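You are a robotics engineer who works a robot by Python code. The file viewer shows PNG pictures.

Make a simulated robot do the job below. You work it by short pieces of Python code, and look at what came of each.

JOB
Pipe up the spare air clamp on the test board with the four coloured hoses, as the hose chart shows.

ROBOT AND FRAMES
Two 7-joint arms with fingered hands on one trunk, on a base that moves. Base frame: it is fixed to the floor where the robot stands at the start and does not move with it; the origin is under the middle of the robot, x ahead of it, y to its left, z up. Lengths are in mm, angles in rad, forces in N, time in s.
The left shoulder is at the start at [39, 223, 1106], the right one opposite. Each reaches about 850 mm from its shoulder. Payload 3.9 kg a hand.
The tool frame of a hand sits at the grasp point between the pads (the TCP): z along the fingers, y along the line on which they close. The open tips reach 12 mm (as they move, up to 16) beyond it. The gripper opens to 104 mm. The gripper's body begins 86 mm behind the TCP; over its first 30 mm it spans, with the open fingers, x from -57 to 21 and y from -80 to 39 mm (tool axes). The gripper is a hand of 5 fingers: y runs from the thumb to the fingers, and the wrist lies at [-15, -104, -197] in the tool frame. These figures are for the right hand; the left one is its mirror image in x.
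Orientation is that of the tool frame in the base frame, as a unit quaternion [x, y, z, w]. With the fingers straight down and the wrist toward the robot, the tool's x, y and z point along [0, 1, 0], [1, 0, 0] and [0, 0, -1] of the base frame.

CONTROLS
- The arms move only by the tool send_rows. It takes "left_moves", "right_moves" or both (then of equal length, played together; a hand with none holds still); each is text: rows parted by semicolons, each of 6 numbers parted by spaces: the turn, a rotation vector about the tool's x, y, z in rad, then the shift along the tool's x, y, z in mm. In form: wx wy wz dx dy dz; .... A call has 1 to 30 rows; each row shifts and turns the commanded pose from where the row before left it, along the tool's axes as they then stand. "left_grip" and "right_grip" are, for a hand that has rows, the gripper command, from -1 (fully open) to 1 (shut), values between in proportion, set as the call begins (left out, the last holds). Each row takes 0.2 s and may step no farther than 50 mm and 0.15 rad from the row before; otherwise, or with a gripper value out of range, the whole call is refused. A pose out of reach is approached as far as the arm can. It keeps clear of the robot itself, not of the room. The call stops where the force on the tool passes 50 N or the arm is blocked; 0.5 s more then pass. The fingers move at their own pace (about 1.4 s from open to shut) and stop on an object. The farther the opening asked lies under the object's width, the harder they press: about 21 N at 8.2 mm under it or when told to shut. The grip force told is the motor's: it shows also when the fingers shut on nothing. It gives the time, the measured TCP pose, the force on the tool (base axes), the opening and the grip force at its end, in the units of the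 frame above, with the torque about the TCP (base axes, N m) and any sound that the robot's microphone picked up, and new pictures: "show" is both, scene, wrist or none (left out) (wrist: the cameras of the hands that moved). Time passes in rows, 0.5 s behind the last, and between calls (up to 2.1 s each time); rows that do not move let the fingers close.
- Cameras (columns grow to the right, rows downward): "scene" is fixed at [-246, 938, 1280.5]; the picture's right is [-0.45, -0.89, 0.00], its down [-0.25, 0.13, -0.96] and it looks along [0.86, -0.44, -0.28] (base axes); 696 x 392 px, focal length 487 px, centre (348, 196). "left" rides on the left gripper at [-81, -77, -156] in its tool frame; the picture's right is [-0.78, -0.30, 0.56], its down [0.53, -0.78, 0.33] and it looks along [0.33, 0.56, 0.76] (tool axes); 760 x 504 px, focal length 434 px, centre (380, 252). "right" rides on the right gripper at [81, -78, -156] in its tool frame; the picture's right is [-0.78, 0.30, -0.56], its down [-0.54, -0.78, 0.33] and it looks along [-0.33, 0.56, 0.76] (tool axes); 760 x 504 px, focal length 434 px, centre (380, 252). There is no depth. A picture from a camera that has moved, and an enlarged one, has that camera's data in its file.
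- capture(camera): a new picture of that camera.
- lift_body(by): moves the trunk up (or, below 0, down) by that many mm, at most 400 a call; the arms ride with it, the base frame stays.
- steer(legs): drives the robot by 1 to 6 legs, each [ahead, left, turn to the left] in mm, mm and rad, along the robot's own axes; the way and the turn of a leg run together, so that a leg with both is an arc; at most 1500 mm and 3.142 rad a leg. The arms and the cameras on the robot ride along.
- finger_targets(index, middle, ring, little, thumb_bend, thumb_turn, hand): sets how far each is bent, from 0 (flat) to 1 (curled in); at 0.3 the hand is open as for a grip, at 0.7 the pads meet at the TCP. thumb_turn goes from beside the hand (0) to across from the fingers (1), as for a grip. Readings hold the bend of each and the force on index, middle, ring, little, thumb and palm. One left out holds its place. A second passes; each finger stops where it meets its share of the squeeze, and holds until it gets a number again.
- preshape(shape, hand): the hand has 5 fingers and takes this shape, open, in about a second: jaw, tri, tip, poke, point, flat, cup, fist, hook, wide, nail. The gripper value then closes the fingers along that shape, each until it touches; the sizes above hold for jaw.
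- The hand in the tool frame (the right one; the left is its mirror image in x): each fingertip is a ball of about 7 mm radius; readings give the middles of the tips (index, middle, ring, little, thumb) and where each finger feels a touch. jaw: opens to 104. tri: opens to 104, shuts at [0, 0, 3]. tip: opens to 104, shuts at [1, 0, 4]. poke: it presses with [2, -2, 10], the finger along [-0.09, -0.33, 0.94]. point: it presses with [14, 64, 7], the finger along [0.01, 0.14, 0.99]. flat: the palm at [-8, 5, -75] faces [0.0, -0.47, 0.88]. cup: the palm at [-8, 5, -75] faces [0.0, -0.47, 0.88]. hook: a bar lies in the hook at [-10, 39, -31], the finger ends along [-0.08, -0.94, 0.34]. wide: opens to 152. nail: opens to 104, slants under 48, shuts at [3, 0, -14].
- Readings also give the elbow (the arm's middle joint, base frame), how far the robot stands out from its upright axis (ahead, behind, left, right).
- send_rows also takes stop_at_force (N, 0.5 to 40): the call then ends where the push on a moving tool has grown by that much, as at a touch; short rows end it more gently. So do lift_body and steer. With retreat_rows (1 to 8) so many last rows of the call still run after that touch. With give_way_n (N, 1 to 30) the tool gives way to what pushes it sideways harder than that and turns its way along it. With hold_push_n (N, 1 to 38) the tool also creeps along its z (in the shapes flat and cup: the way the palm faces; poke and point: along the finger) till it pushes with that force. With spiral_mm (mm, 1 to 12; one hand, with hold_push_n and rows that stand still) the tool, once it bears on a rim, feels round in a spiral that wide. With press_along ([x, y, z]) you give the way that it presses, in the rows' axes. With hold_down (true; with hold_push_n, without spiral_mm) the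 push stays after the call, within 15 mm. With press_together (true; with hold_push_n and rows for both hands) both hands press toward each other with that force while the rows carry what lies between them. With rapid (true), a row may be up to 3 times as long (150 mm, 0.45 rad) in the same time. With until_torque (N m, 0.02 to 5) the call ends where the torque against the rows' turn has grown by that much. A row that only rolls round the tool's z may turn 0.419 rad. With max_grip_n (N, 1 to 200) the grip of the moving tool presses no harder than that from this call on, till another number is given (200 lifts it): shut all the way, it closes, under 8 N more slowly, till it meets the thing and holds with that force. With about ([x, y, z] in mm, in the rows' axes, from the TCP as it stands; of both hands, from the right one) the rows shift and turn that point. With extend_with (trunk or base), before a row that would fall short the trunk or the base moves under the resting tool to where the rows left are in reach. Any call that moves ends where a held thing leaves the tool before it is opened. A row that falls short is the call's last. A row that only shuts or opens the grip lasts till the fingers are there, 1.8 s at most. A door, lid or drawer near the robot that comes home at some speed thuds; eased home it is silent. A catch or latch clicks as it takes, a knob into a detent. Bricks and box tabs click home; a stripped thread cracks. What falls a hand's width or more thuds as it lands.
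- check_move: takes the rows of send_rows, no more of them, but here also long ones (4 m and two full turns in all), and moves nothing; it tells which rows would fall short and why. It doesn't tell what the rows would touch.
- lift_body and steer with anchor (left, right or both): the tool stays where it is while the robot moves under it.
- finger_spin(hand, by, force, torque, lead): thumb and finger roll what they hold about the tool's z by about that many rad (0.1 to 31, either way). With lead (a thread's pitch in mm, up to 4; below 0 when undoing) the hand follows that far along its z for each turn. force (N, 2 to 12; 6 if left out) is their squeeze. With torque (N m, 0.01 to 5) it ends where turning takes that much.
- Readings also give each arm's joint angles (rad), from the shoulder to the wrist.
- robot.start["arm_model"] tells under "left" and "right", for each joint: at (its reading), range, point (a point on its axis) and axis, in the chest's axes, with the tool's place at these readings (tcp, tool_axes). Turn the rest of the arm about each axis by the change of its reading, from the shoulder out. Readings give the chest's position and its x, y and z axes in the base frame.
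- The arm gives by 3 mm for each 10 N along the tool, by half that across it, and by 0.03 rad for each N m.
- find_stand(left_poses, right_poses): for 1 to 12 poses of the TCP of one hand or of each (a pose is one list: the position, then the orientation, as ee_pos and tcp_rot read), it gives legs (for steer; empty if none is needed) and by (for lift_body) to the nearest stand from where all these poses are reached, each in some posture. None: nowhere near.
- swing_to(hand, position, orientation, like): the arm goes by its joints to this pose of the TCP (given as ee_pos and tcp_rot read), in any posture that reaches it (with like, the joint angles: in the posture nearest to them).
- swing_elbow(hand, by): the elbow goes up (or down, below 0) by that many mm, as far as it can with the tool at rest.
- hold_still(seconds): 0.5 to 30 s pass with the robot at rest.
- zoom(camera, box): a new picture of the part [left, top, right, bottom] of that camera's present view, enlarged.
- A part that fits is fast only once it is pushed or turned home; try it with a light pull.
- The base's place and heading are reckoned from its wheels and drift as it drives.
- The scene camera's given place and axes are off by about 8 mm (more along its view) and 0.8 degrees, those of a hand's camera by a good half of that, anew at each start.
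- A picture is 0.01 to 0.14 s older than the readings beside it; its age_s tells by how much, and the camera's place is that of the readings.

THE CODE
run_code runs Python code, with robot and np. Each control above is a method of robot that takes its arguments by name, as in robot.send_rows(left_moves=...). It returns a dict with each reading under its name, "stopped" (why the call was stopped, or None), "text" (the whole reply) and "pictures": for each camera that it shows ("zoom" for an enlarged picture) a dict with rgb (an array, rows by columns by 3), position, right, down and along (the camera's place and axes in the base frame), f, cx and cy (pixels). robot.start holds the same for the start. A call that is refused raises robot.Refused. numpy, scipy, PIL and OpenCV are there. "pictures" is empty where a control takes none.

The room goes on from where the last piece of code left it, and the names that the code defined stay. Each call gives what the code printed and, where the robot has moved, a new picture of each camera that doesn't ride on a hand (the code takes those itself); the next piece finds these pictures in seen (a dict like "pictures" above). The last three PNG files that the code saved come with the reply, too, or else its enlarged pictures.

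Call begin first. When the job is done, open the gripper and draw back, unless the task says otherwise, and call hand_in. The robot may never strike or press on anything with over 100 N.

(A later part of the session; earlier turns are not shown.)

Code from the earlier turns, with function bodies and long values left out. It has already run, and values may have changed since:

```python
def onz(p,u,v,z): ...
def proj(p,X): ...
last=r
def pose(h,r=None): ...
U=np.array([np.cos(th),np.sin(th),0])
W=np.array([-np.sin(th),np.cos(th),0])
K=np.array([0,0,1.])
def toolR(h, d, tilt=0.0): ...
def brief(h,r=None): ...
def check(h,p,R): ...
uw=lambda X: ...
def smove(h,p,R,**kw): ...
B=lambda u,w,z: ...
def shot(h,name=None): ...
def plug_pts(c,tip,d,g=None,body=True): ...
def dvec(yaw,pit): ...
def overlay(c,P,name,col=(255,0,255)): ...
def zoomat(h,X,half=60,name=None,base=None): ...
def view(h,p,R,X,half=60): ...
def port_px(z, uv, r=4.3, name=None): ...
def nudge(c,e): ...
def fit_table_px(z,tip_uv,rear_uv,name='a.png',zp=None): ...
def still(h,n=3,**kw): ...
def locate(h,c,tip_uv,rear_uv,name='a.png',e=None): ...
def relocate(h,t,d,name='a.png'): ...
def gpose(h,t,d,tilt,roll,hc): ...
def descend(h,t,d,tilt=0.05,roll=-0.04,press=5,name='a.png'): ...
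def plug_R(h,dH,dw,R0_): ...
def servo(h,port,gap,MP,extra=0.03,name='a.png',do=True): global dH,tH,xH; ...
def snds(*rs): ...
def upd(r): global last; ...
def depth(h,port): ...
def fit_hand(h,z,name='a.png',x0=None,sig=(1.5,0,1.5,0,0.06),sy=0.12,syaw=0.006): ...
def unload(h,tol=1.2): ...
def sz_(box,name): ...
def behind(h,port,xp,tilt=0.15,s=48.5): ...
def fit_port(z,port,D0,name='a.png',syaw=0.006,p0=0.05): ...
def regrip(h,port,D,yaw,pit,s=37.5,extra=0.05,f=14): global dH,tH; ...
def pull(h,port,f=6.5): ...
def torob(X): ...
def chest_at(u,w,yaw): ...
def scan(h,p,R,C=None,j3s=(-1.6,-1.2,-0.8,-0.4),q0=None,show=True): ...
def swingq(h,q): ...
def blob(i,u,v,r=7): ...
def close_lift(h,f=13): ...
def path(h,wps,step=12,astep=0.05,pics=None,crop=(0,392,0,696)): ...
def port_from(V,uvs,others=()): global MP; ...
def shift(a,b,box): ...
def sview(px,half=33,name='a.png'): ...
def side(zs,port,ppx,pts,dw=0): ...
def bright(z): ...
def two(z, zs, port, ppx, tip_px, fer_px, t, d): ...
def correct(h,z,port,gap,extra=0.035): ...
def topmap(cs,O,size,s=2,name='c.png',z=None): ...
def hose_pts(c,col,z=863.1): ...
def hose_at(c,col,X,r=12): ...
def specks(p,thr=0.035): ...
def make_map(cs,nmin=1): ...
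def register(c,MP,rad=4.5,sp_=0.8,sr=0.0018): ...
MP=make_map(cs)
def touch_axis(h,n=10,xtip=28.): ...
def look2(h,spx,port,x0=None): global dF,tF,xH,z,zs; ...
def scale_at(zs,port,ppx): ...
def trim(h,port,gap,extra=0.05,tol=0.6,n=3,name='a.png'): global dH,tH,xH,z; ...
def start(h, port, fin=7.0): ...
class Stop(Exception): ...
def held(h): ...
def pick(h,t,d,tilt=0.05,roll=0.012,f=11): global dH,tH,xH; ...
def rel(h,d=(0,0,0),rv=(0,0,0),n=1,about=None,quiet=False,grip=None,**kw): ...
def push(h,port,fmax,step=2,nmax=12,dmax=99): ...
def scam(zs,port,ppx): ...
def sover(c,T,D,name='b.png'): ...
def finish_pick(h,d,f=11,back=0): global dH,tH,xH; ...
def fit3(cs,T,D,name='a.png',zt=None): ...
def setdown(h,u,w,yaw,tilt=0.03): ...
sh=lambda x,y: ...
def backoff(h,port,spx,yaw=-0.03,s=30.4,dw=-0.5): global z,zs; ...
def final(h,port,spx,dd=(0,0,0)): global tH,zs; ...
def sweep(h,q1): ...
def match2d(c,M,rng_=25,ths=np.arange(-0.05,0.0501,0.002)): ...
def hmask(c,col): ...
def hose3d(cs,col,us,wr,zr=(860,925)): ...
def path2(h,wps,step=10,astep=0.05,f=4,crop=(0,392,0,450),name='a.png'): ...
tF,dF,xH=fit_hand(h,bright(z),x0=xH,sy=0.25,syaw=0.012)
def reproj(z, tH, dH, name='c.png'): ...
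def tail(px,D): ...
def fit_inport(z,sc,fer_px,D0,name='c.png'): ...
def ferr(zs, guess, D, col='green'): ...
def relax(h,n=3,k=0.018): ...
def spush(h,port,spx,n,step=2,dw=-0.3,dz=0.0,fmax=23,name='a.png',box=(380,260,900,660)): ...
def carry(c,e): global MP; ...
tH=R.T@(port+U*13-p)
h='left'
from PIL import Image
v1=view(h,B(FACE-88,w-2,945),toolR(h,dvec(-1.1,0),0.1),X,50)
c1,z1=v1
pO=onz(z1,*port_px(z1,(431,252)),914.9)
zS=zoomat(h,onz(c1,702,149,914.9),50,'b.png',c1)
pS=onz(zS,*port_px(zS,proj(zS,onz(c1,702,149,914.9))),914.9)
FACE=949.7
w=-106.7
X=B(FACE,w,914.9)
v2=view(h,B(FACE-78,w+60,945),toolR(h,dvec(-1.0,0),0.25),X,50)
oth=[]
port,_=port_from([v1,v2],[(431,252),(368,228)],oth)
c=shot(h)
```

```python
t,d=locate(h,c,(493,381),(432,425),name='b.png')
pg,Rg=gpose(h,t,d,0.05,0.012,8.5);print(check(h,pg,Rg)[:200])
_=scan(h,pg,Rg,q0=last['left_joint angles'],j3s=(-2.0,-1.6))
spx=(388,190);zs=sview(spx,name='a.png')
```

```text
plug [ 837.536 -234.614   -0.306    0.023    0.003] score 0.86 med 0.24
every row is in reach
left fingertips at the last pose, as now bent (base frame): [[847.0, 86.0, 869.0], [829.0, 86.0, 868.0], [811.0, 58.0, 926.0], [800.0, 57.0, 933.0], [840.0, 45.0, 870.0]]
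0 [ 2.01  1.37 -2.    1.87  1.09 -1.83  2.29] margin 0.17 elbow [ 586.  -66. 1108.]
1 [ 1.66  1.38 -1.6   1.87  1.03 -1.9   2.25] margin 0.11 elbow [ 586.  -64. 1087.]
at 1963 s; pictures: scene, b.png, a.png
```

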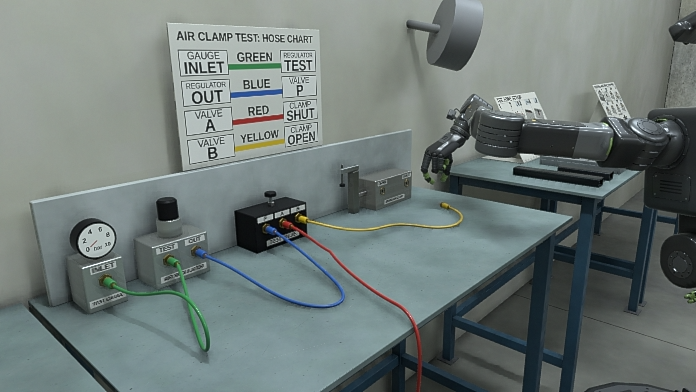

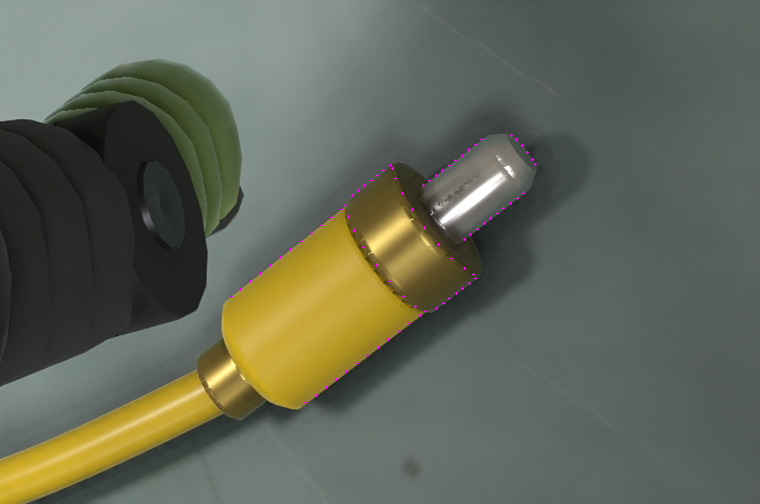

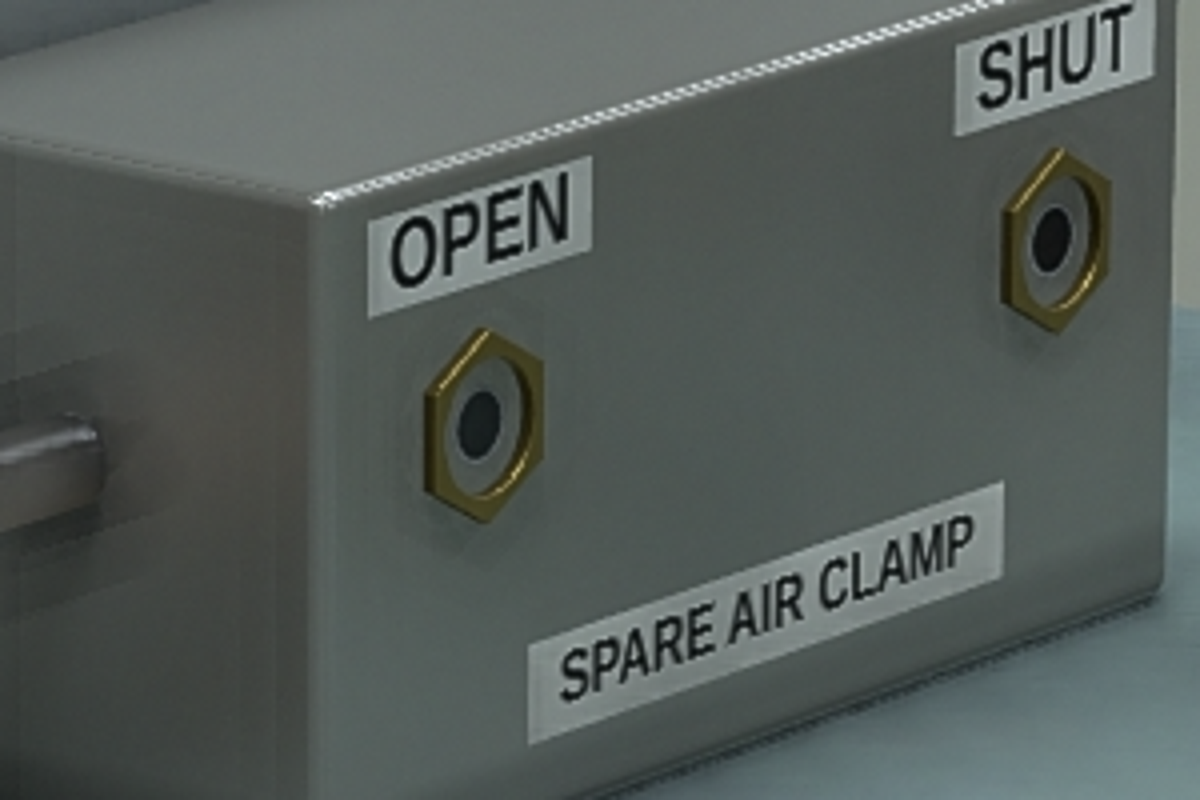

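```python
PPX=(480,426)
for yw in (0.15,0.25,0.35): print(yw,check(h,port-U*48,toolR(h,dvec(yw,0),0.06))[:150])
z=pick(h,t,d);brief(h)
```

```text
0.15 every row is in reach
left fingertips at the last pose, as now bent (base frame): [[884.0, 233.0, 912.0], [868.0, 224.0, 911.0], [864.0, 191.0, 969.0]
0.25 every row is in reach
left fingertips at the last pose, as now bent (base frame): [[882.0, 232.0, 912.0], [867.0, 222.0, 911.0], [866.0, 189.0, 969.0]
0.35 every row is in reach
left fingertips at the last pose, as now bent (base frame): [[879.0, 232.0, 912.0], [866.0, 220.0, 911.0], [868.0, 187.0, 969.0]
plug [ 837.773 -234.622   -0.3      0.045   -0.003] score 0.86 med 0.24
correct [-0.881  0.418 -6.772] [ 0.002 -0.004  0.001]
left t 1967.1 pos [ 808.3 -225.2  874.7] F [-0.6 -0.6  0.2] w 28.1 ff [0.0, 0.0, 0.0, 0.0, 0.0] 
  NEW stopped in row 11 (left hand) the force on the tool changed by as much as was asked; the commanded pose now lies on the row's line, as far along as the tool got
left t 1969.8 pos [ 808.7 -224.1  872.7] F [0.6 0.6 2.7] w 28.0 ff [0.0, 2.7, 0.0, 0.0, 0.0] stopped in row 11 (left hand): the force on the tool changed by as much as was asked; the commanded pose now lies on the row's line, as far along as the tool got
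[None, [12.5, 18.2, 11.6], None, None, None] [[-9.0, 19.1, 3.9], [7.8, 19.2, 3.7], [25.8, -7.2, -54.8], [35.9, -8.1, -62.5], [0.4, -20.7, 2.4]]
left t 1970.5 pos [ 808.8 -224.2  872.7] Fm [-0.   0.3  2.5] w 28.0 ff [0.0, 2.6, 0.0, 0.0, 0.1] [None, [13.1, 17.3, 12.4], None, None, None] 
  press 3.19 [0.0, 4.2, 0.0, 0.0, 0.1, 0.0]
  press 5.57 [0.1, 5.6, 0.0, 0.0, 0.0, 0.0]
left t 1975.2 pos [ 809.8 -226.2  872. ] Fm [0.7 0.9 4.9] w 13.3 ff [6.1, 5.0, 0.0, 0.0, 5.7] [[-5.8, 10.4, 8.0], [11.0, 7.4, 7.4], None, None, [0.0, -8.8, 3.4]] 
left t 1975.9 pos [ 809.8 -225.5  872. ] Fm [0.1 0.7 4.8] w 12.0 ff [6.3, 7.2, 0.0, 0.1, 12.1] [[-8.3, 8.0, 5.3], [9.3, 6.8, 4.8], None, None, [-1.6, -10.0, 4.5]] 
left t 1977.7 pos [ 810.  -224.2  878.3] Fm [-0.3  0.3 -0.3] w 11.9 ff [5.2, 5.1, 0.0, 0.1, 10.2] [[-8.9, 5.5, 3.6], [7.8, 5.7, 3.2], None, None, [-0.1, -9.1, 3.6]] 
[[-8.6, 11.3, 4.4], [8.3, 10.7, 2.9], [24.8, -5.2, -65.1], [37.2, -5.2, -69.4], [-0.2, -14.3, 3.0]]
touch [[-8.7, 6.0, 2.8], [8.4, 6.4, 2.8], [-0.0, -8.9, 2.9]] y -1.41 yaw -0.033 pen 0.09 z 2.8
in hand [ 1.481 -0.902  2.651 -0.024 -0.005] score 0.67 med 0.13 tip [-29.51   -1.649   2.49 ]
in hand [ 1.407 -0.91   2.63  -0.028 -0.013] score 0.66 med 0.23 tip [-29.578  -1.766   2.219]
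left t 1980.3 pos [837.8, 67.0, 878.2] F [0.6, -1.1, 0.7] w 11.9 g 11.1 ff [5.2, 5.1, 0.1, 0.1, 10.3, 0.0] q [2.068, 1.356, -2.07, 1.874, 1.107, -1.833, 2.304] stop: None
at 1980 s; pictures: scene, a.png
```

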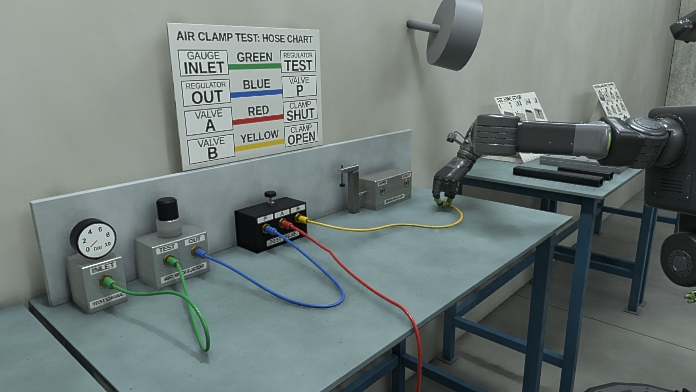

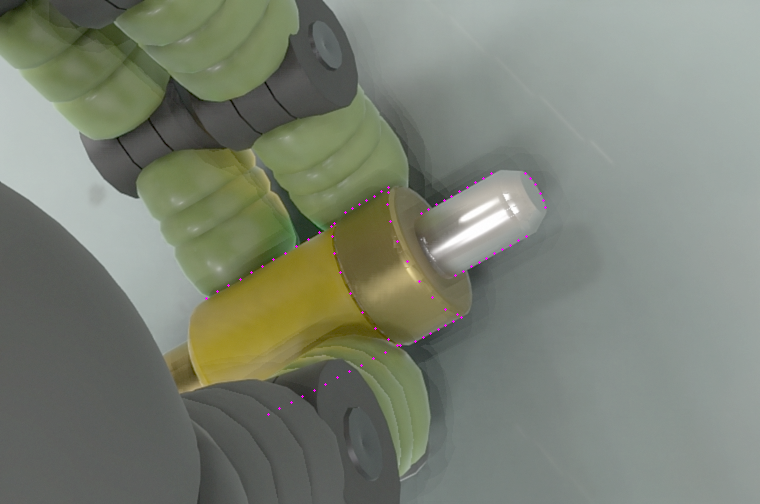

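```python
smove(h,B(850,-170,912),toolR(h,dvec(-0.2,0),0.06),step=12,astep=0.05,quiet=True);held(h)
R=toolR(h,dvec(0.3,0),0.06)
smove(h,port-U*13-R@tH,R,step=10,astep=0.06,quiet=True);held(h);brief(h)
look2(h,spx,port)
```

```text
left t 1985.0 pos [893.9, 205.1, 916.1] F [0.0, -0.1, -0.7] w 12.0 g 11.2 ff [4.7, 5.0, 0.0, 0.0, 9.8, 0.0] q [1.963, 1.148, -1.983, 1.028, 1.208, -1.864, 2.229] stop: None
reg 20 of 58 [ 0.7 -1.5  0.9 -1.4 -0.4  0.1] med 0.08
in hand [ 1.648 -0.563  3.243 -0.015  0.015] score 0.48 med 0.14 tip [-29.345  -1.041   3.72 ]
one-view tip [-11.739  -0.224  -0.429] dir [0.959 0.278 0.047] tilt 0.061
at 1986 s; pictures: scene, b.png, a.png
```

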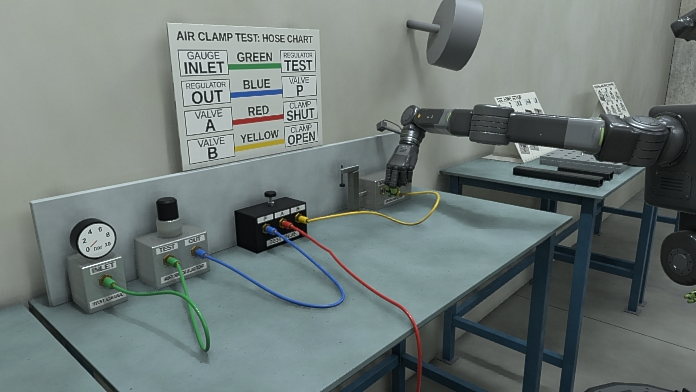

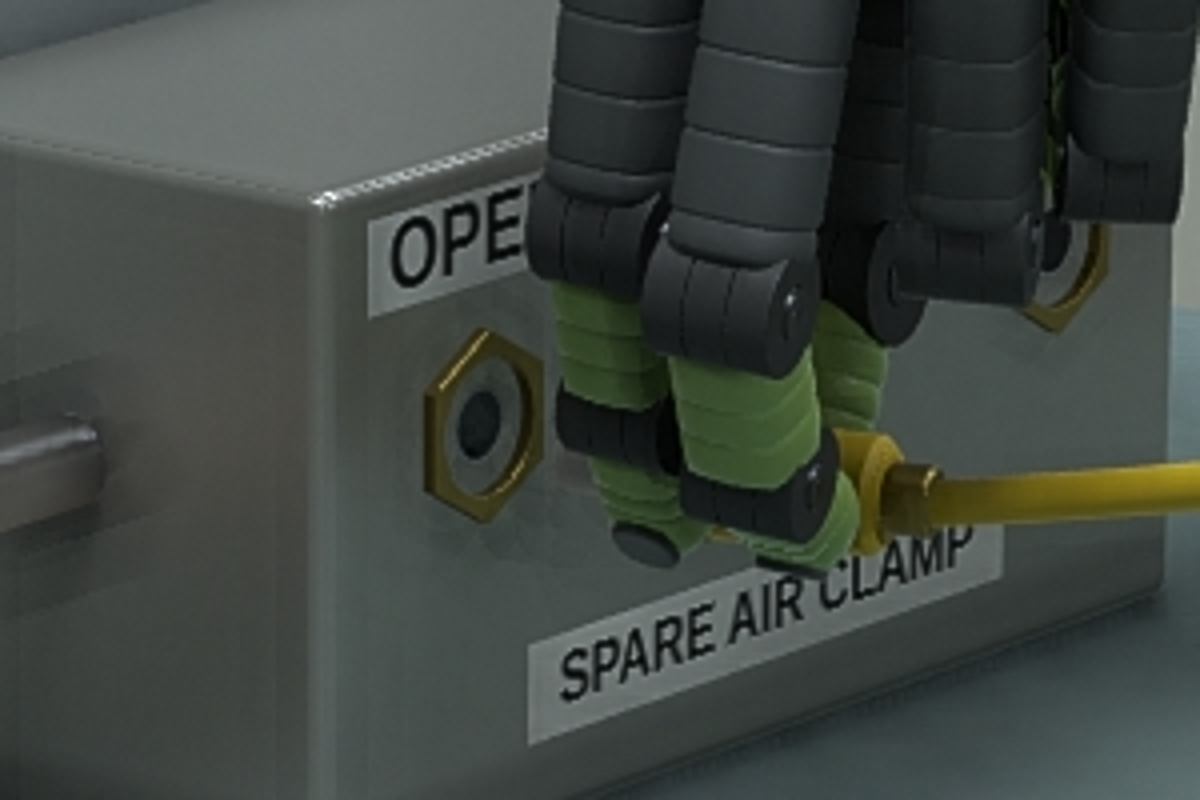

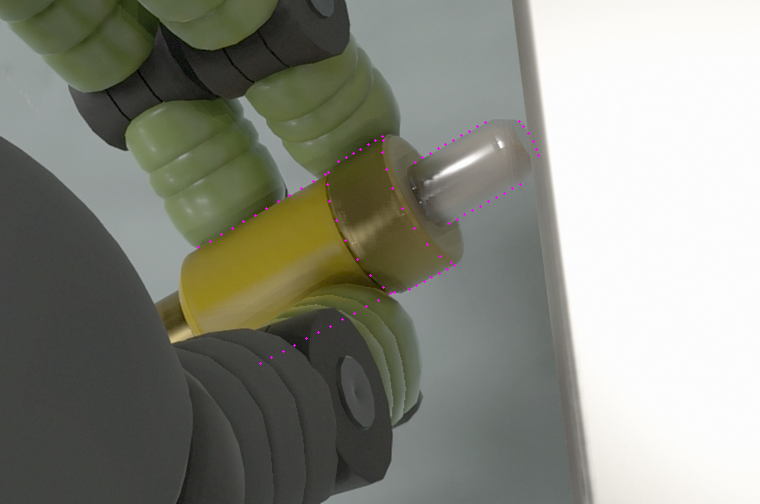

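```python
R=toolR(h,dvec(0.58,0),0.06)
r=smove(h,port-U*17-R@tH,R,step=8,astep=0.05,quiet=True);held(h);brief(h)
look2(h,spx,port)
sc=scam(zs,port,PPX);sover(sc,z['tp']+z['tR']@tF,z['tR']@dF,'c.png')
```

```text
left t 1987.4 pos [891.9, 199.1, 915.5] F [0.2, -0.7, -0.2] w 12.0 g 10.7 ff [4.6, 5.1, 0.1, 0.0, 9.8, 0.0] q [1.883, 1.028, -1.937, 0.784, 1.3, -1.962, 2.368] stop: None
reg 14 of 69 [ 1.  -0.5  0.5 -0.4  0.6  0.7] med 0.11
in hand [ 2.173 -0.671  3.523 -0.04   0.036] score 0.56 med 0.22 tip [-28.783  -1.898   4.64 ]
one-view tip [-16.915  -0.312  -2.499] dir [0.858 0.513 0.015] tilt 0.041
ferrule px [973. 497.] tip px [590. 471.]
at 1988 s; pictures: scene, b.png, a.png, c.png
```

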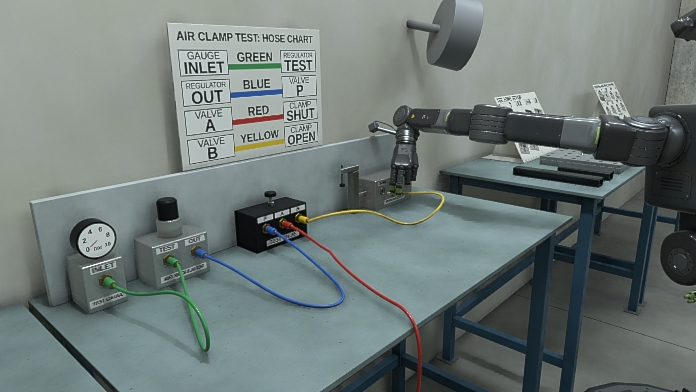

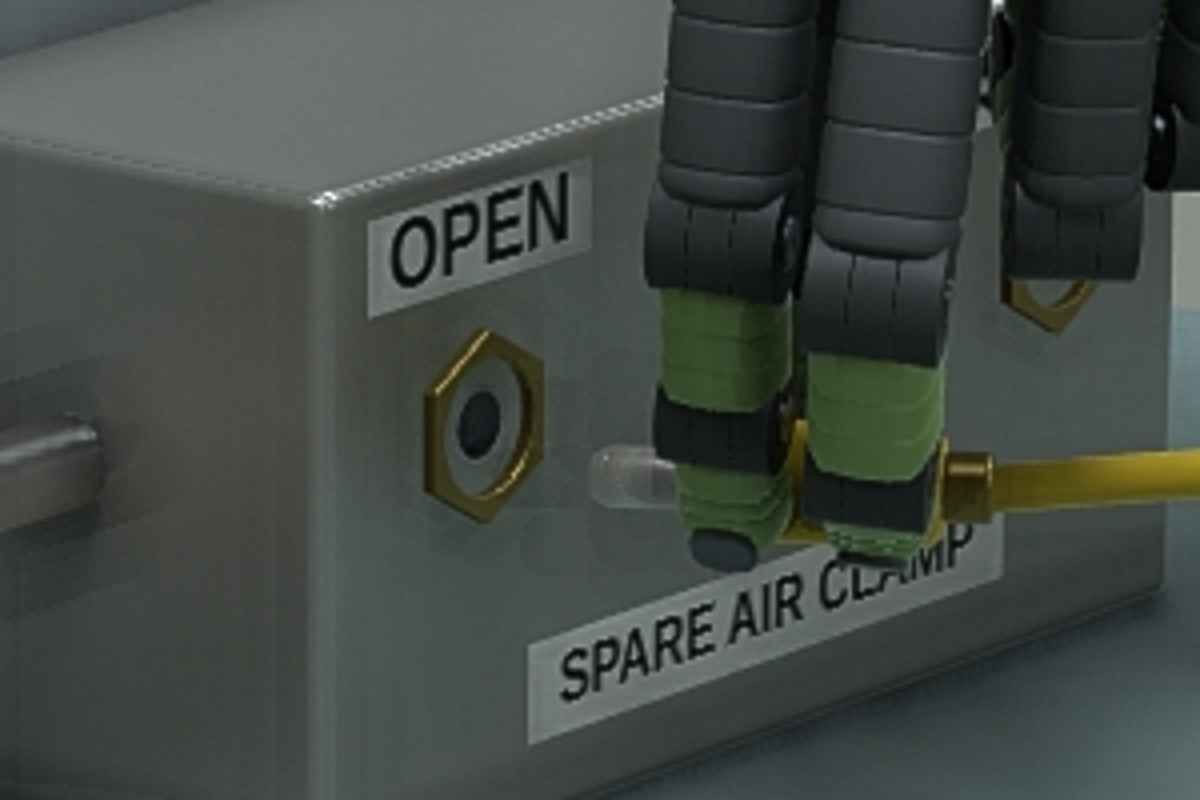

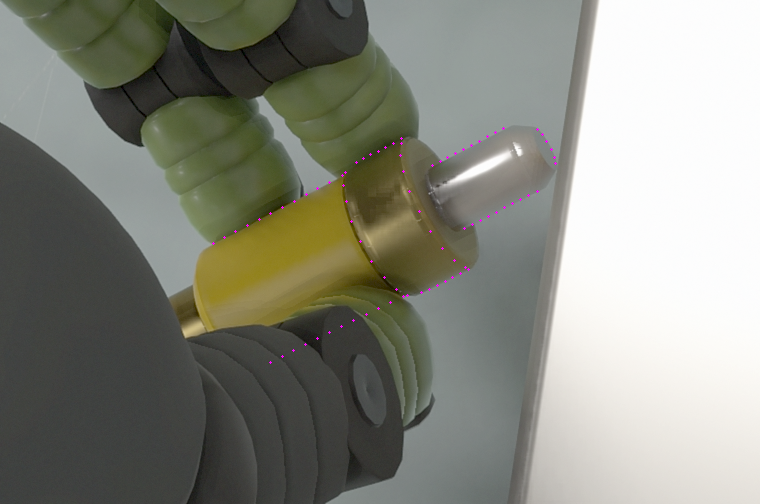

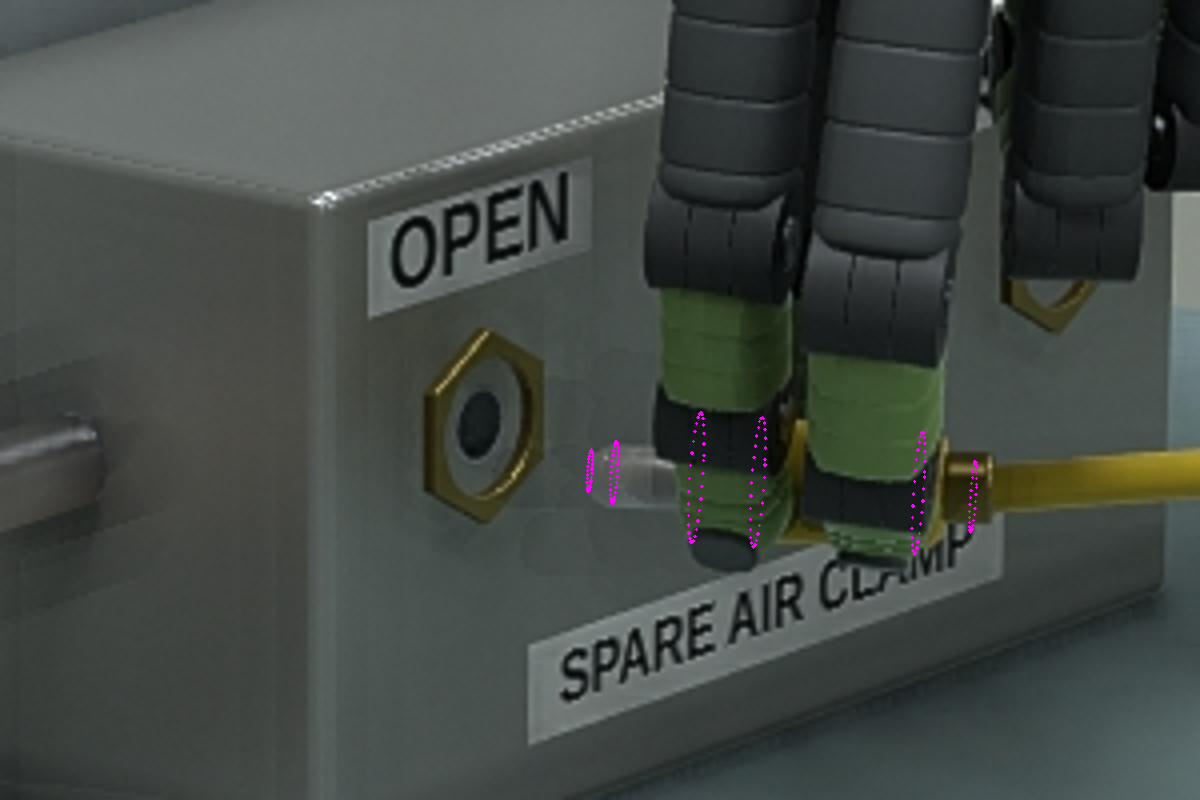

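```python
t2,d2=two(z,zs,port,PPX,(590,474),(978,487),tF,dF)
tH,dH=reproj(z,t2,d2,'c.png')
Rn=plug_R(h,dH,dvec(0,0.03),toolR(h,dvec(0,0),0.08));print('tilt',Rn[:,2]@U, 'roll',Rn[2,1])
smove(h,port-U*9-Rn@tH,Rn,step=8,astep=0.05,quiet=True);held(h);brief(h)
upd(robot.hold_still(seconds=0.5));zs=sview(spx,name=None);c=shot(h);e=register(c,MP);z=nudge(zoomat(h,pose(h)[0]+U*12,65,None,c),e)
overlay(bright(z),plug_pts(z,z['tp']+z['tR']@tH,z['tR']@dH)[0],'a.png')
sc=scam(zs,port,PPX);sover(sc,z['tp']+z['tR']@tH,z['tR']@dH,'b.png');print(uw(z['tp']+z['tR']@tH-port),uw(z['tR']@dH),last[h+'_touch'])
```

```text
two-view tip [-17.117  -0.212  -2.94 ] dir [ 0.85   0.527 -0.022] tool [-28.646  -1.705   5.075] [-0.997 -0.023  0.074]
refit [-28.64   -1.698   5.075] [-0.997 -0.023  0.074] moved [0.006 0.007 0.   ]
tilt 0.10347164149539459 roll -0.0009611236507754237
left t 1991.2 pos [894.0, 214.6, 918.3] F [0.3, -0.4, 0.0] w 10.5 g 10.8 ff [4.6, 5.3, 0.1, 0.1, 9.8, 0.1] q [2.072, 1.274, -2.033, 1.237, 1.096, -1.756, 2.073] stop: None
reg 21 of 66 [ 0.5 -0.8 -0.1 -0.2  0.1  0.5] med 0.06
ferrule px [842. 508.] tip px [535. 429.]
[-8.007 -0.668  0.993] [1.    0.004 0.025] [[-8.1, 6.6, 3.8], [9.4, 6.4, 2.9], None, None, [0.4, -10.0, 3.2]]
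at 1992 s; pictures: scene, c.png, a.png, b.png
```

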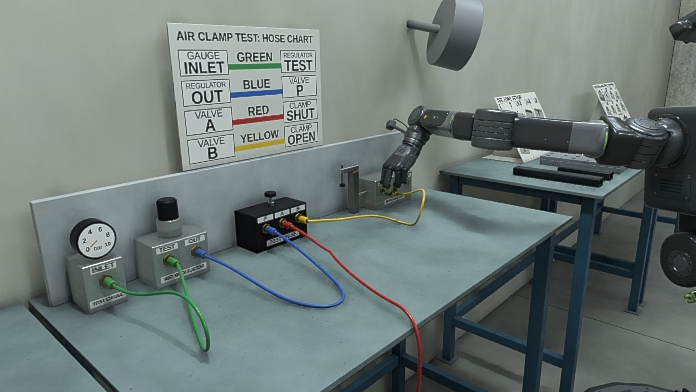

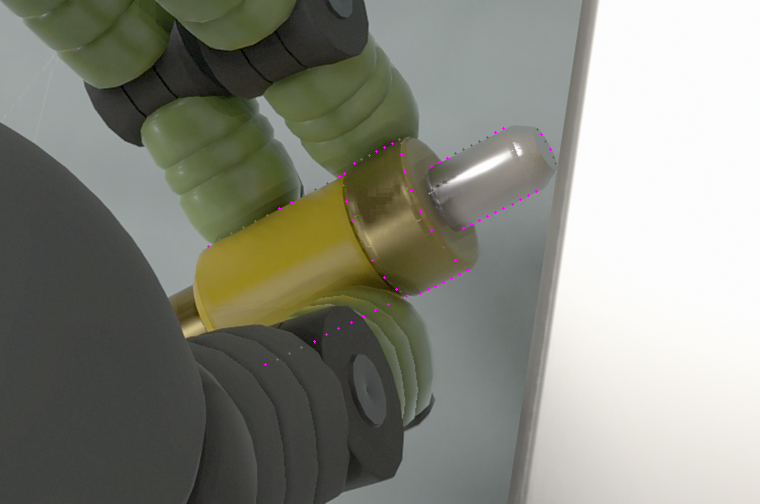

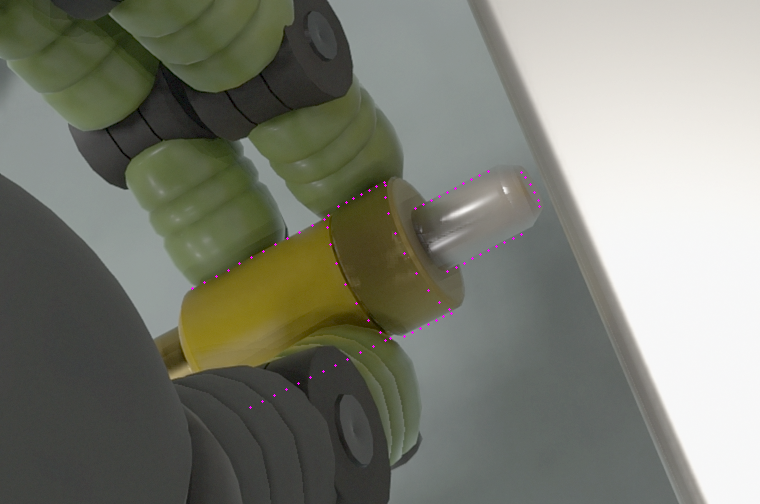

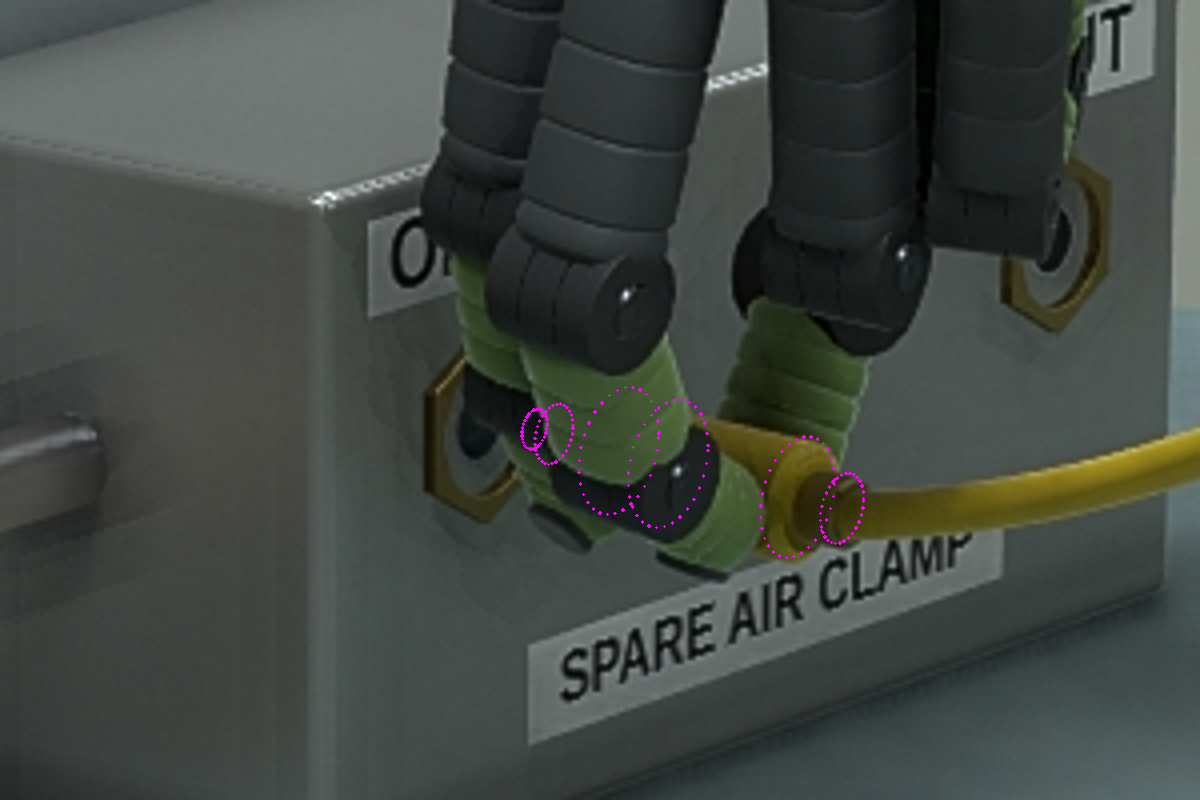

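```python
tH,dH=reproj(z,tH,dH,'c.png')
correct(h,z,port,4,extra=0.025)
z=trim(h,port,4,tol=0.5);held(h)
rel(h,U*3,n=2,quiet=True)
ok=start(h,port);print(ok)
zs=sview(spx,name=None);sc=scam(zs,port,PPX);p,R=pose(h);sover(sc,port+U*depth(h,port),U,'b.png');brief(h)
```

```text
refit [-28.757  -1.413   5.075] [-0.997 -0.018  0.074] moved [-0.117  0.284  0.   ]
err [ 3.898  0.381 -1.004] rv [ 0.     0.    -0.009]
left t 1992.6 pos [ 917.8 -104.3  915.9] F [ 0.9 -0.3 -0.1] w 10.5 ff [4.6, 5.3, 0.0, 0.0, 9.8] 
reg 18 of 65 [-0.6 -1.1 -0.4 -0.9 -0.5  0.9] med 0.06
   trim err [-0.2 -0.3  0.6] dir [ 1.    -0.001  0.03 ]
reg 18 of 69 [-0.3  0.3  0.2 -0.3 -0.   1.3] med 0.06
   trim err [-0.2 -0.1 -0.3] dir [ 1.    -0.001  0.031]
  depth -0.8 F [ 0.3 -0.1 -0. ] ff [5.6, 4.5, 0.0, 0.1, 10.1] 
  depth 2.2 F [-0.1 -0.3  0.6] ff [5.3, 4.2, 0.0, 0.0, 9.8] 
  depth 3.3 F [-1.7 -0.6 -0.2] ff [4.9, 4.2, 0.0, 0.1, 9.7] 
  depth 2.8 F [-2.9 -0.3  0.2] ff [4.7, 4.5, 0.1, 0.0, 9.4] 
  depth 4.4 F [-4.  -0.5  0. ] ff [4.2, 4.9, 0.0, 0.0, 9.5] 
True
ferrule px [755. 489.] tip px [451. 420.]
left t 2001.1 pos [905.1, 220.7, 917.0] F [-3.9, -2.8, 0.0] w 11.7 g 11.2 ff [4.2, 4.9, 0.0, 0.0, 9.5, 0.0] q [2.046, 1.237, -2.028, 1.166, 1.1, -1.719, 2.044] stop: None
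at 2001 s; pictures: scene, c.png, b.png
```

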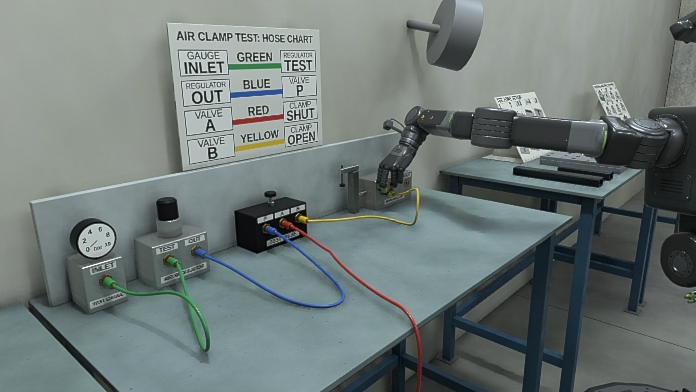

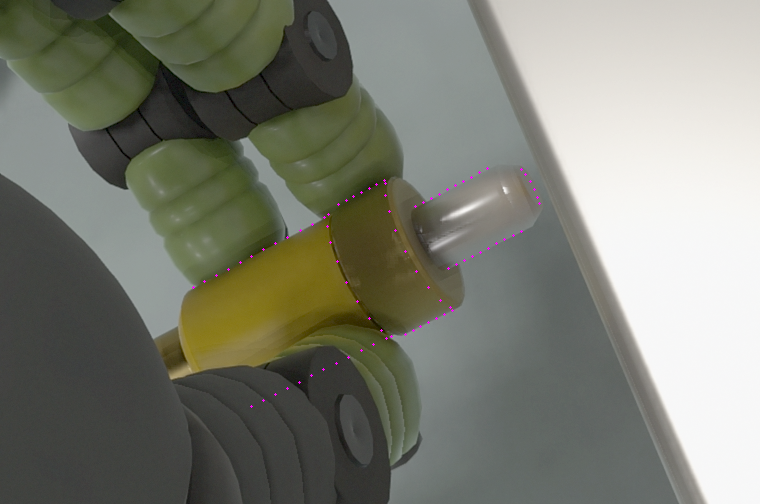

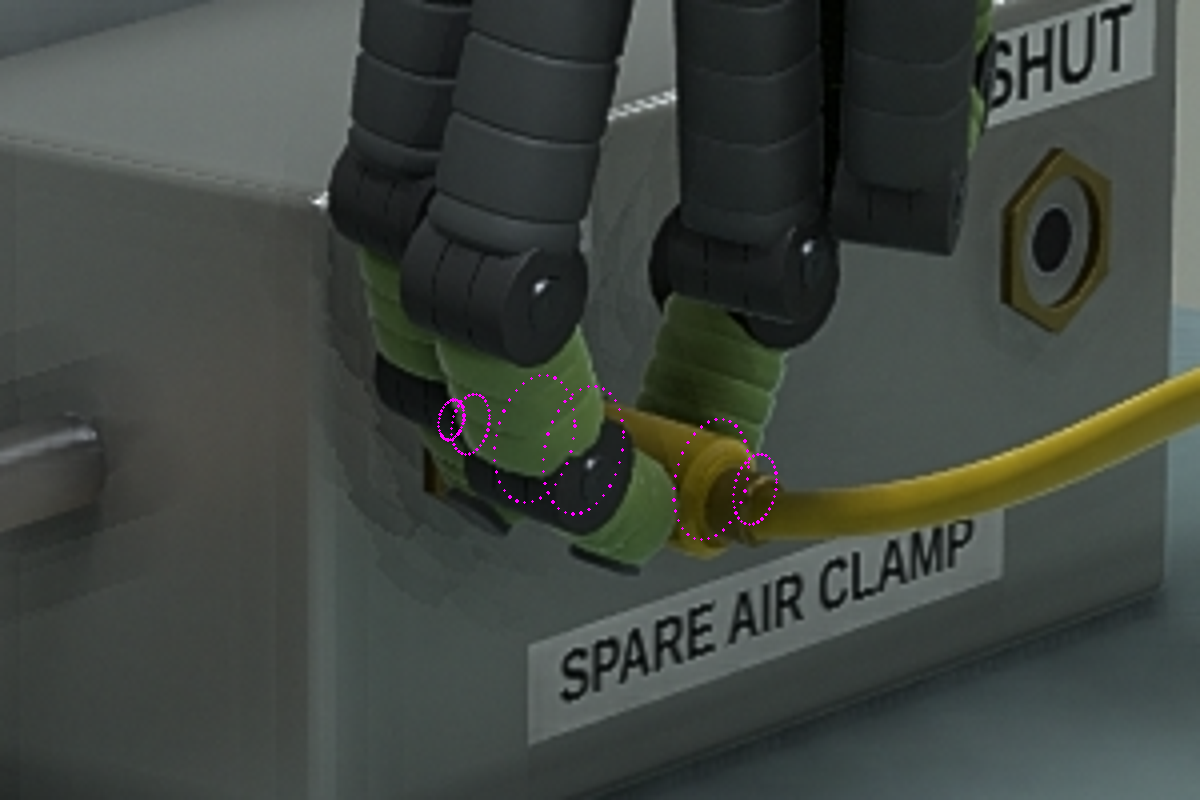

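```python
rel(h,K*1.0,n=2,quiet=True)
still(h,4,grip=1,max_grip_n=200)
ok=spush(h,port,spx,6,step=1.5,dw=0,dz=0.1,fmax=11,box=(480,300,980,660));print(ok,depth(h,port));brief(h)
```

```text
left t 2002.9 pos [ 927.3 -103.7  917.6] Fm [-3.6 -1.2 -0.3] w 10.3 ff [8.3, 9.7, 0.0, 0.1, 19.1] [[-6.8, 4.8, 3.1], [8.7, 5.2, 2.9], None, None, [0.4, -9.3, 2.7]] 
   [-22.8   1.5   1.9] F [-5.7 -0.6  0.2] [] 
   [-22.1   2.1   3.7] F [-4.2 -1.3  0. ] [] 
   [-21.8   2.4   3.9] F [-6.6 -0.6  0.2] [] 
   [-20.1   1.5   4.5] F [-7.5 -0.5  0.1] [] 
   [-18.8   2.8   5.1] F [-9.5 -1.2  0. ] [] 
   [-17.8   2.6   5.3] F [-11.9  -1.5   0.4] [] 
False 11.4
left t 2010.3 pos [911.6, 223.4, 920.2] F [-11.2, -5.6, 0.6] w 9.4 g 21.7 ff [9.4, 9.8, 0.1, 0.0, 21.2, 0.0] q [2.004, 1.201, -2.016, 1.094, 1.114, -1.696, 2.018] stop: None
at 2010 s; pictures: scene, a.png
```

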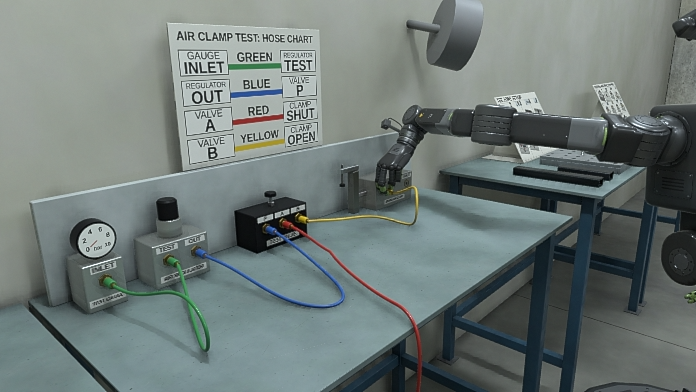

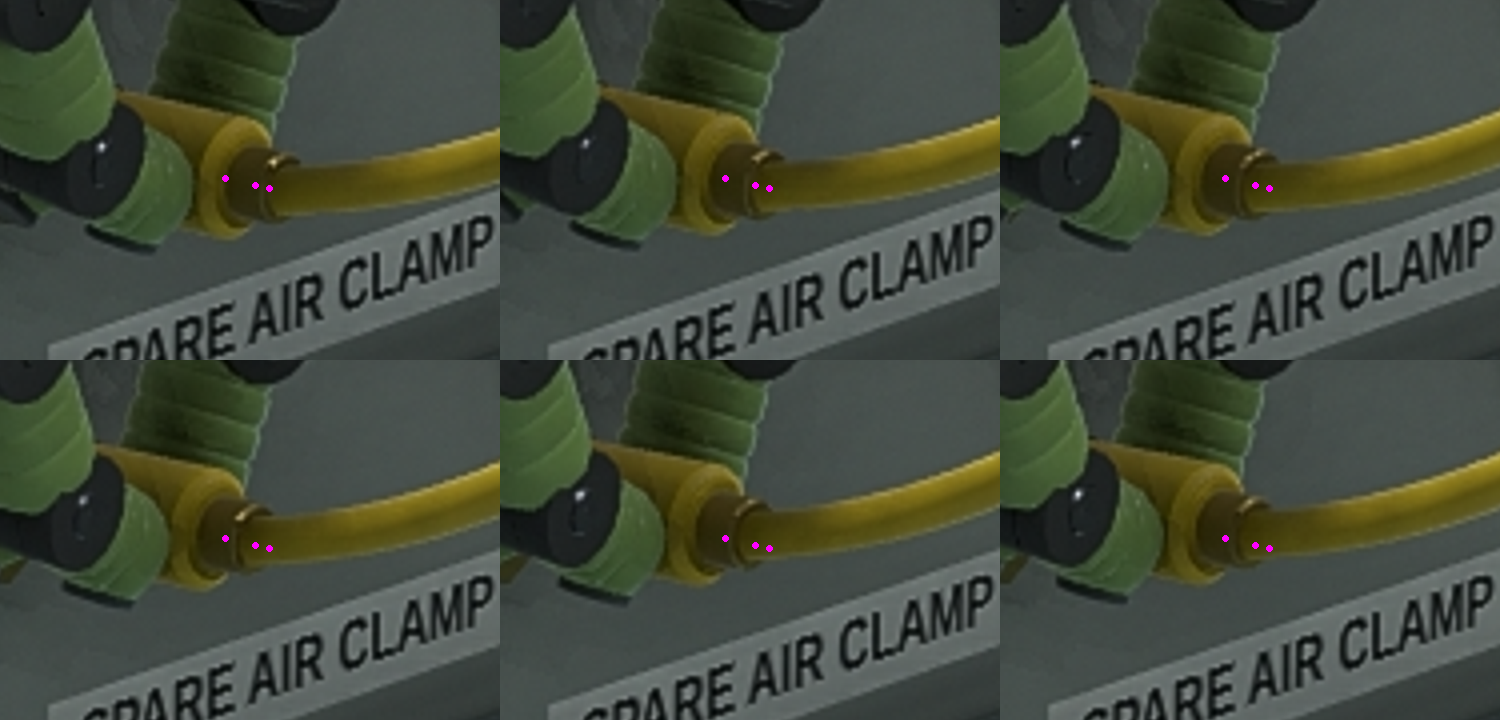

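```python
backoff(h,port,spx);brief(h)
sc=scam(zs,port,PPX);sover(sc,port+U*8.3,U,'b.png')
```

```text
unloaded [ 0.5 -2.5 -0.5] [ 930.579 -103.813  918.2  ]
left t 2017.3 pos [ 930.6 -103.6  918.4] Fm [ 0.2 -0.9  0.2] w 22.9 ff [0.0, 0.1, 0.0, 0.0, 0.0] None 
reg 19 of 64 [ 1.9 -0.7  0.2 -1.1 -0.6  1. ] med 0.06
dd [ 0.618 -0.188  0.578]
reg 19 of 65 [ 0.4 -0.3  0.7 -0.   0.6 -0.2] med 0.08
[-30.265   0.315   2.093]
left t 2020.1 pos [899.6, 216.9, 917.4] F [0.3, 0.6, -0.2] w 22.9 g 0.1 ff [0.1, 0.0, 0.0, 0.0, 0.0, 0.0] q [2.016, 1.243, -2.005, 1.178, 1.101, -1.735, 2.056] stop: None
ferrule px [729. 484.] tip px [427. 414.]
at 2020 s; pictures: scene, c.png, b.png
```

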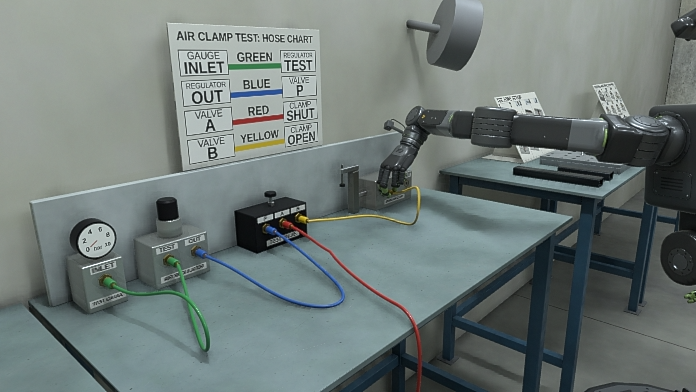

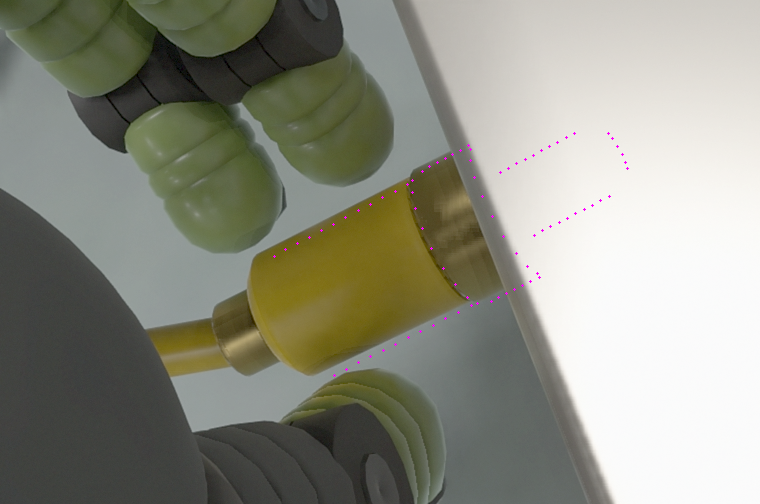

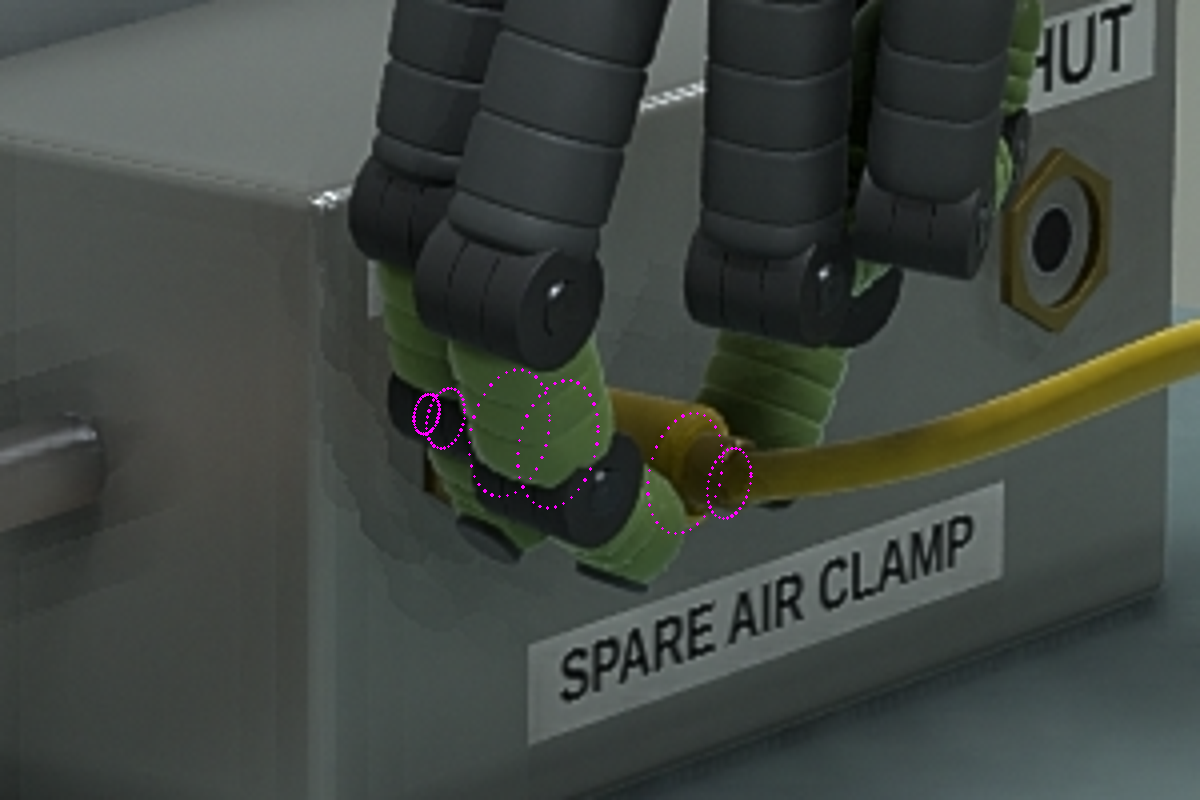

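```python
rel(h,K*0.6-W*0.5,n=2,quiet=True)
still(h,6,grip=1,max_grip_n=14);still(h,4,grip=1,max_grip_n=200)
p,R=pose(h);tH=R.T@(port+U*8.0-p)
ok=spush(h,port,spx,9,step=2,dw=-0.3,dz=-0.2,fmax=23,box=(480,300,980,660));print(ok,depth(h,port));brief(h)
```

```text
left t 2022.5 pos [ 920.6 -104.6  917.5] Fm [-0.7  0.5  0.3] w 6.6 ff [8.3, 5.7, 0.0, 0.0, 13.8] [[-8.0, 6.9, 3.7], [7.8, 5.0, 2.4], None, None, [0.3, -7.1, 3.3]] 
left t 2023.8 pos [ 919.9 -103.2  918.2] Fm [-1.6  0.7  0.8] w 2.6 ff [13.2, 9.0, 0.0, 0.1, 21.3] [[-9.9, 7.0, 4.6], [7.7, 5.4, 2.6], None, None, [-0.2, -8.0, 2.7]] 
   [-30.8   2.3   3.1] F [-6.6  2.1  0.3] [] 
   [-30.    2.    2.7] F [-9.5  2.6  1.1] [] 
   [-30.1   2.1   2.8] F [-12.5   2.7   1.2] [] 
   [-28.4   1.6   2.2] F [-15.5   4.4   1. ] [] 
  NEW heard snap
   [-25.3   0.3   2.6] F [-12.1   3.9   1. ] ['heard: snap'] 
True 13.4
left t 2029.5 pos [905.3, 218.6, 917.5] F [-12.6, -0.7, 1.1] w 2.0 g 20.7 ff [13.4, 15.2, 0.0, 0.1, 21.9, 0.0] q [1.993, 1.208, -2.0, 1.115, 1.115, -1.726, 2.039] stop: None
at 2030 s; pictures: scene, a.png
```

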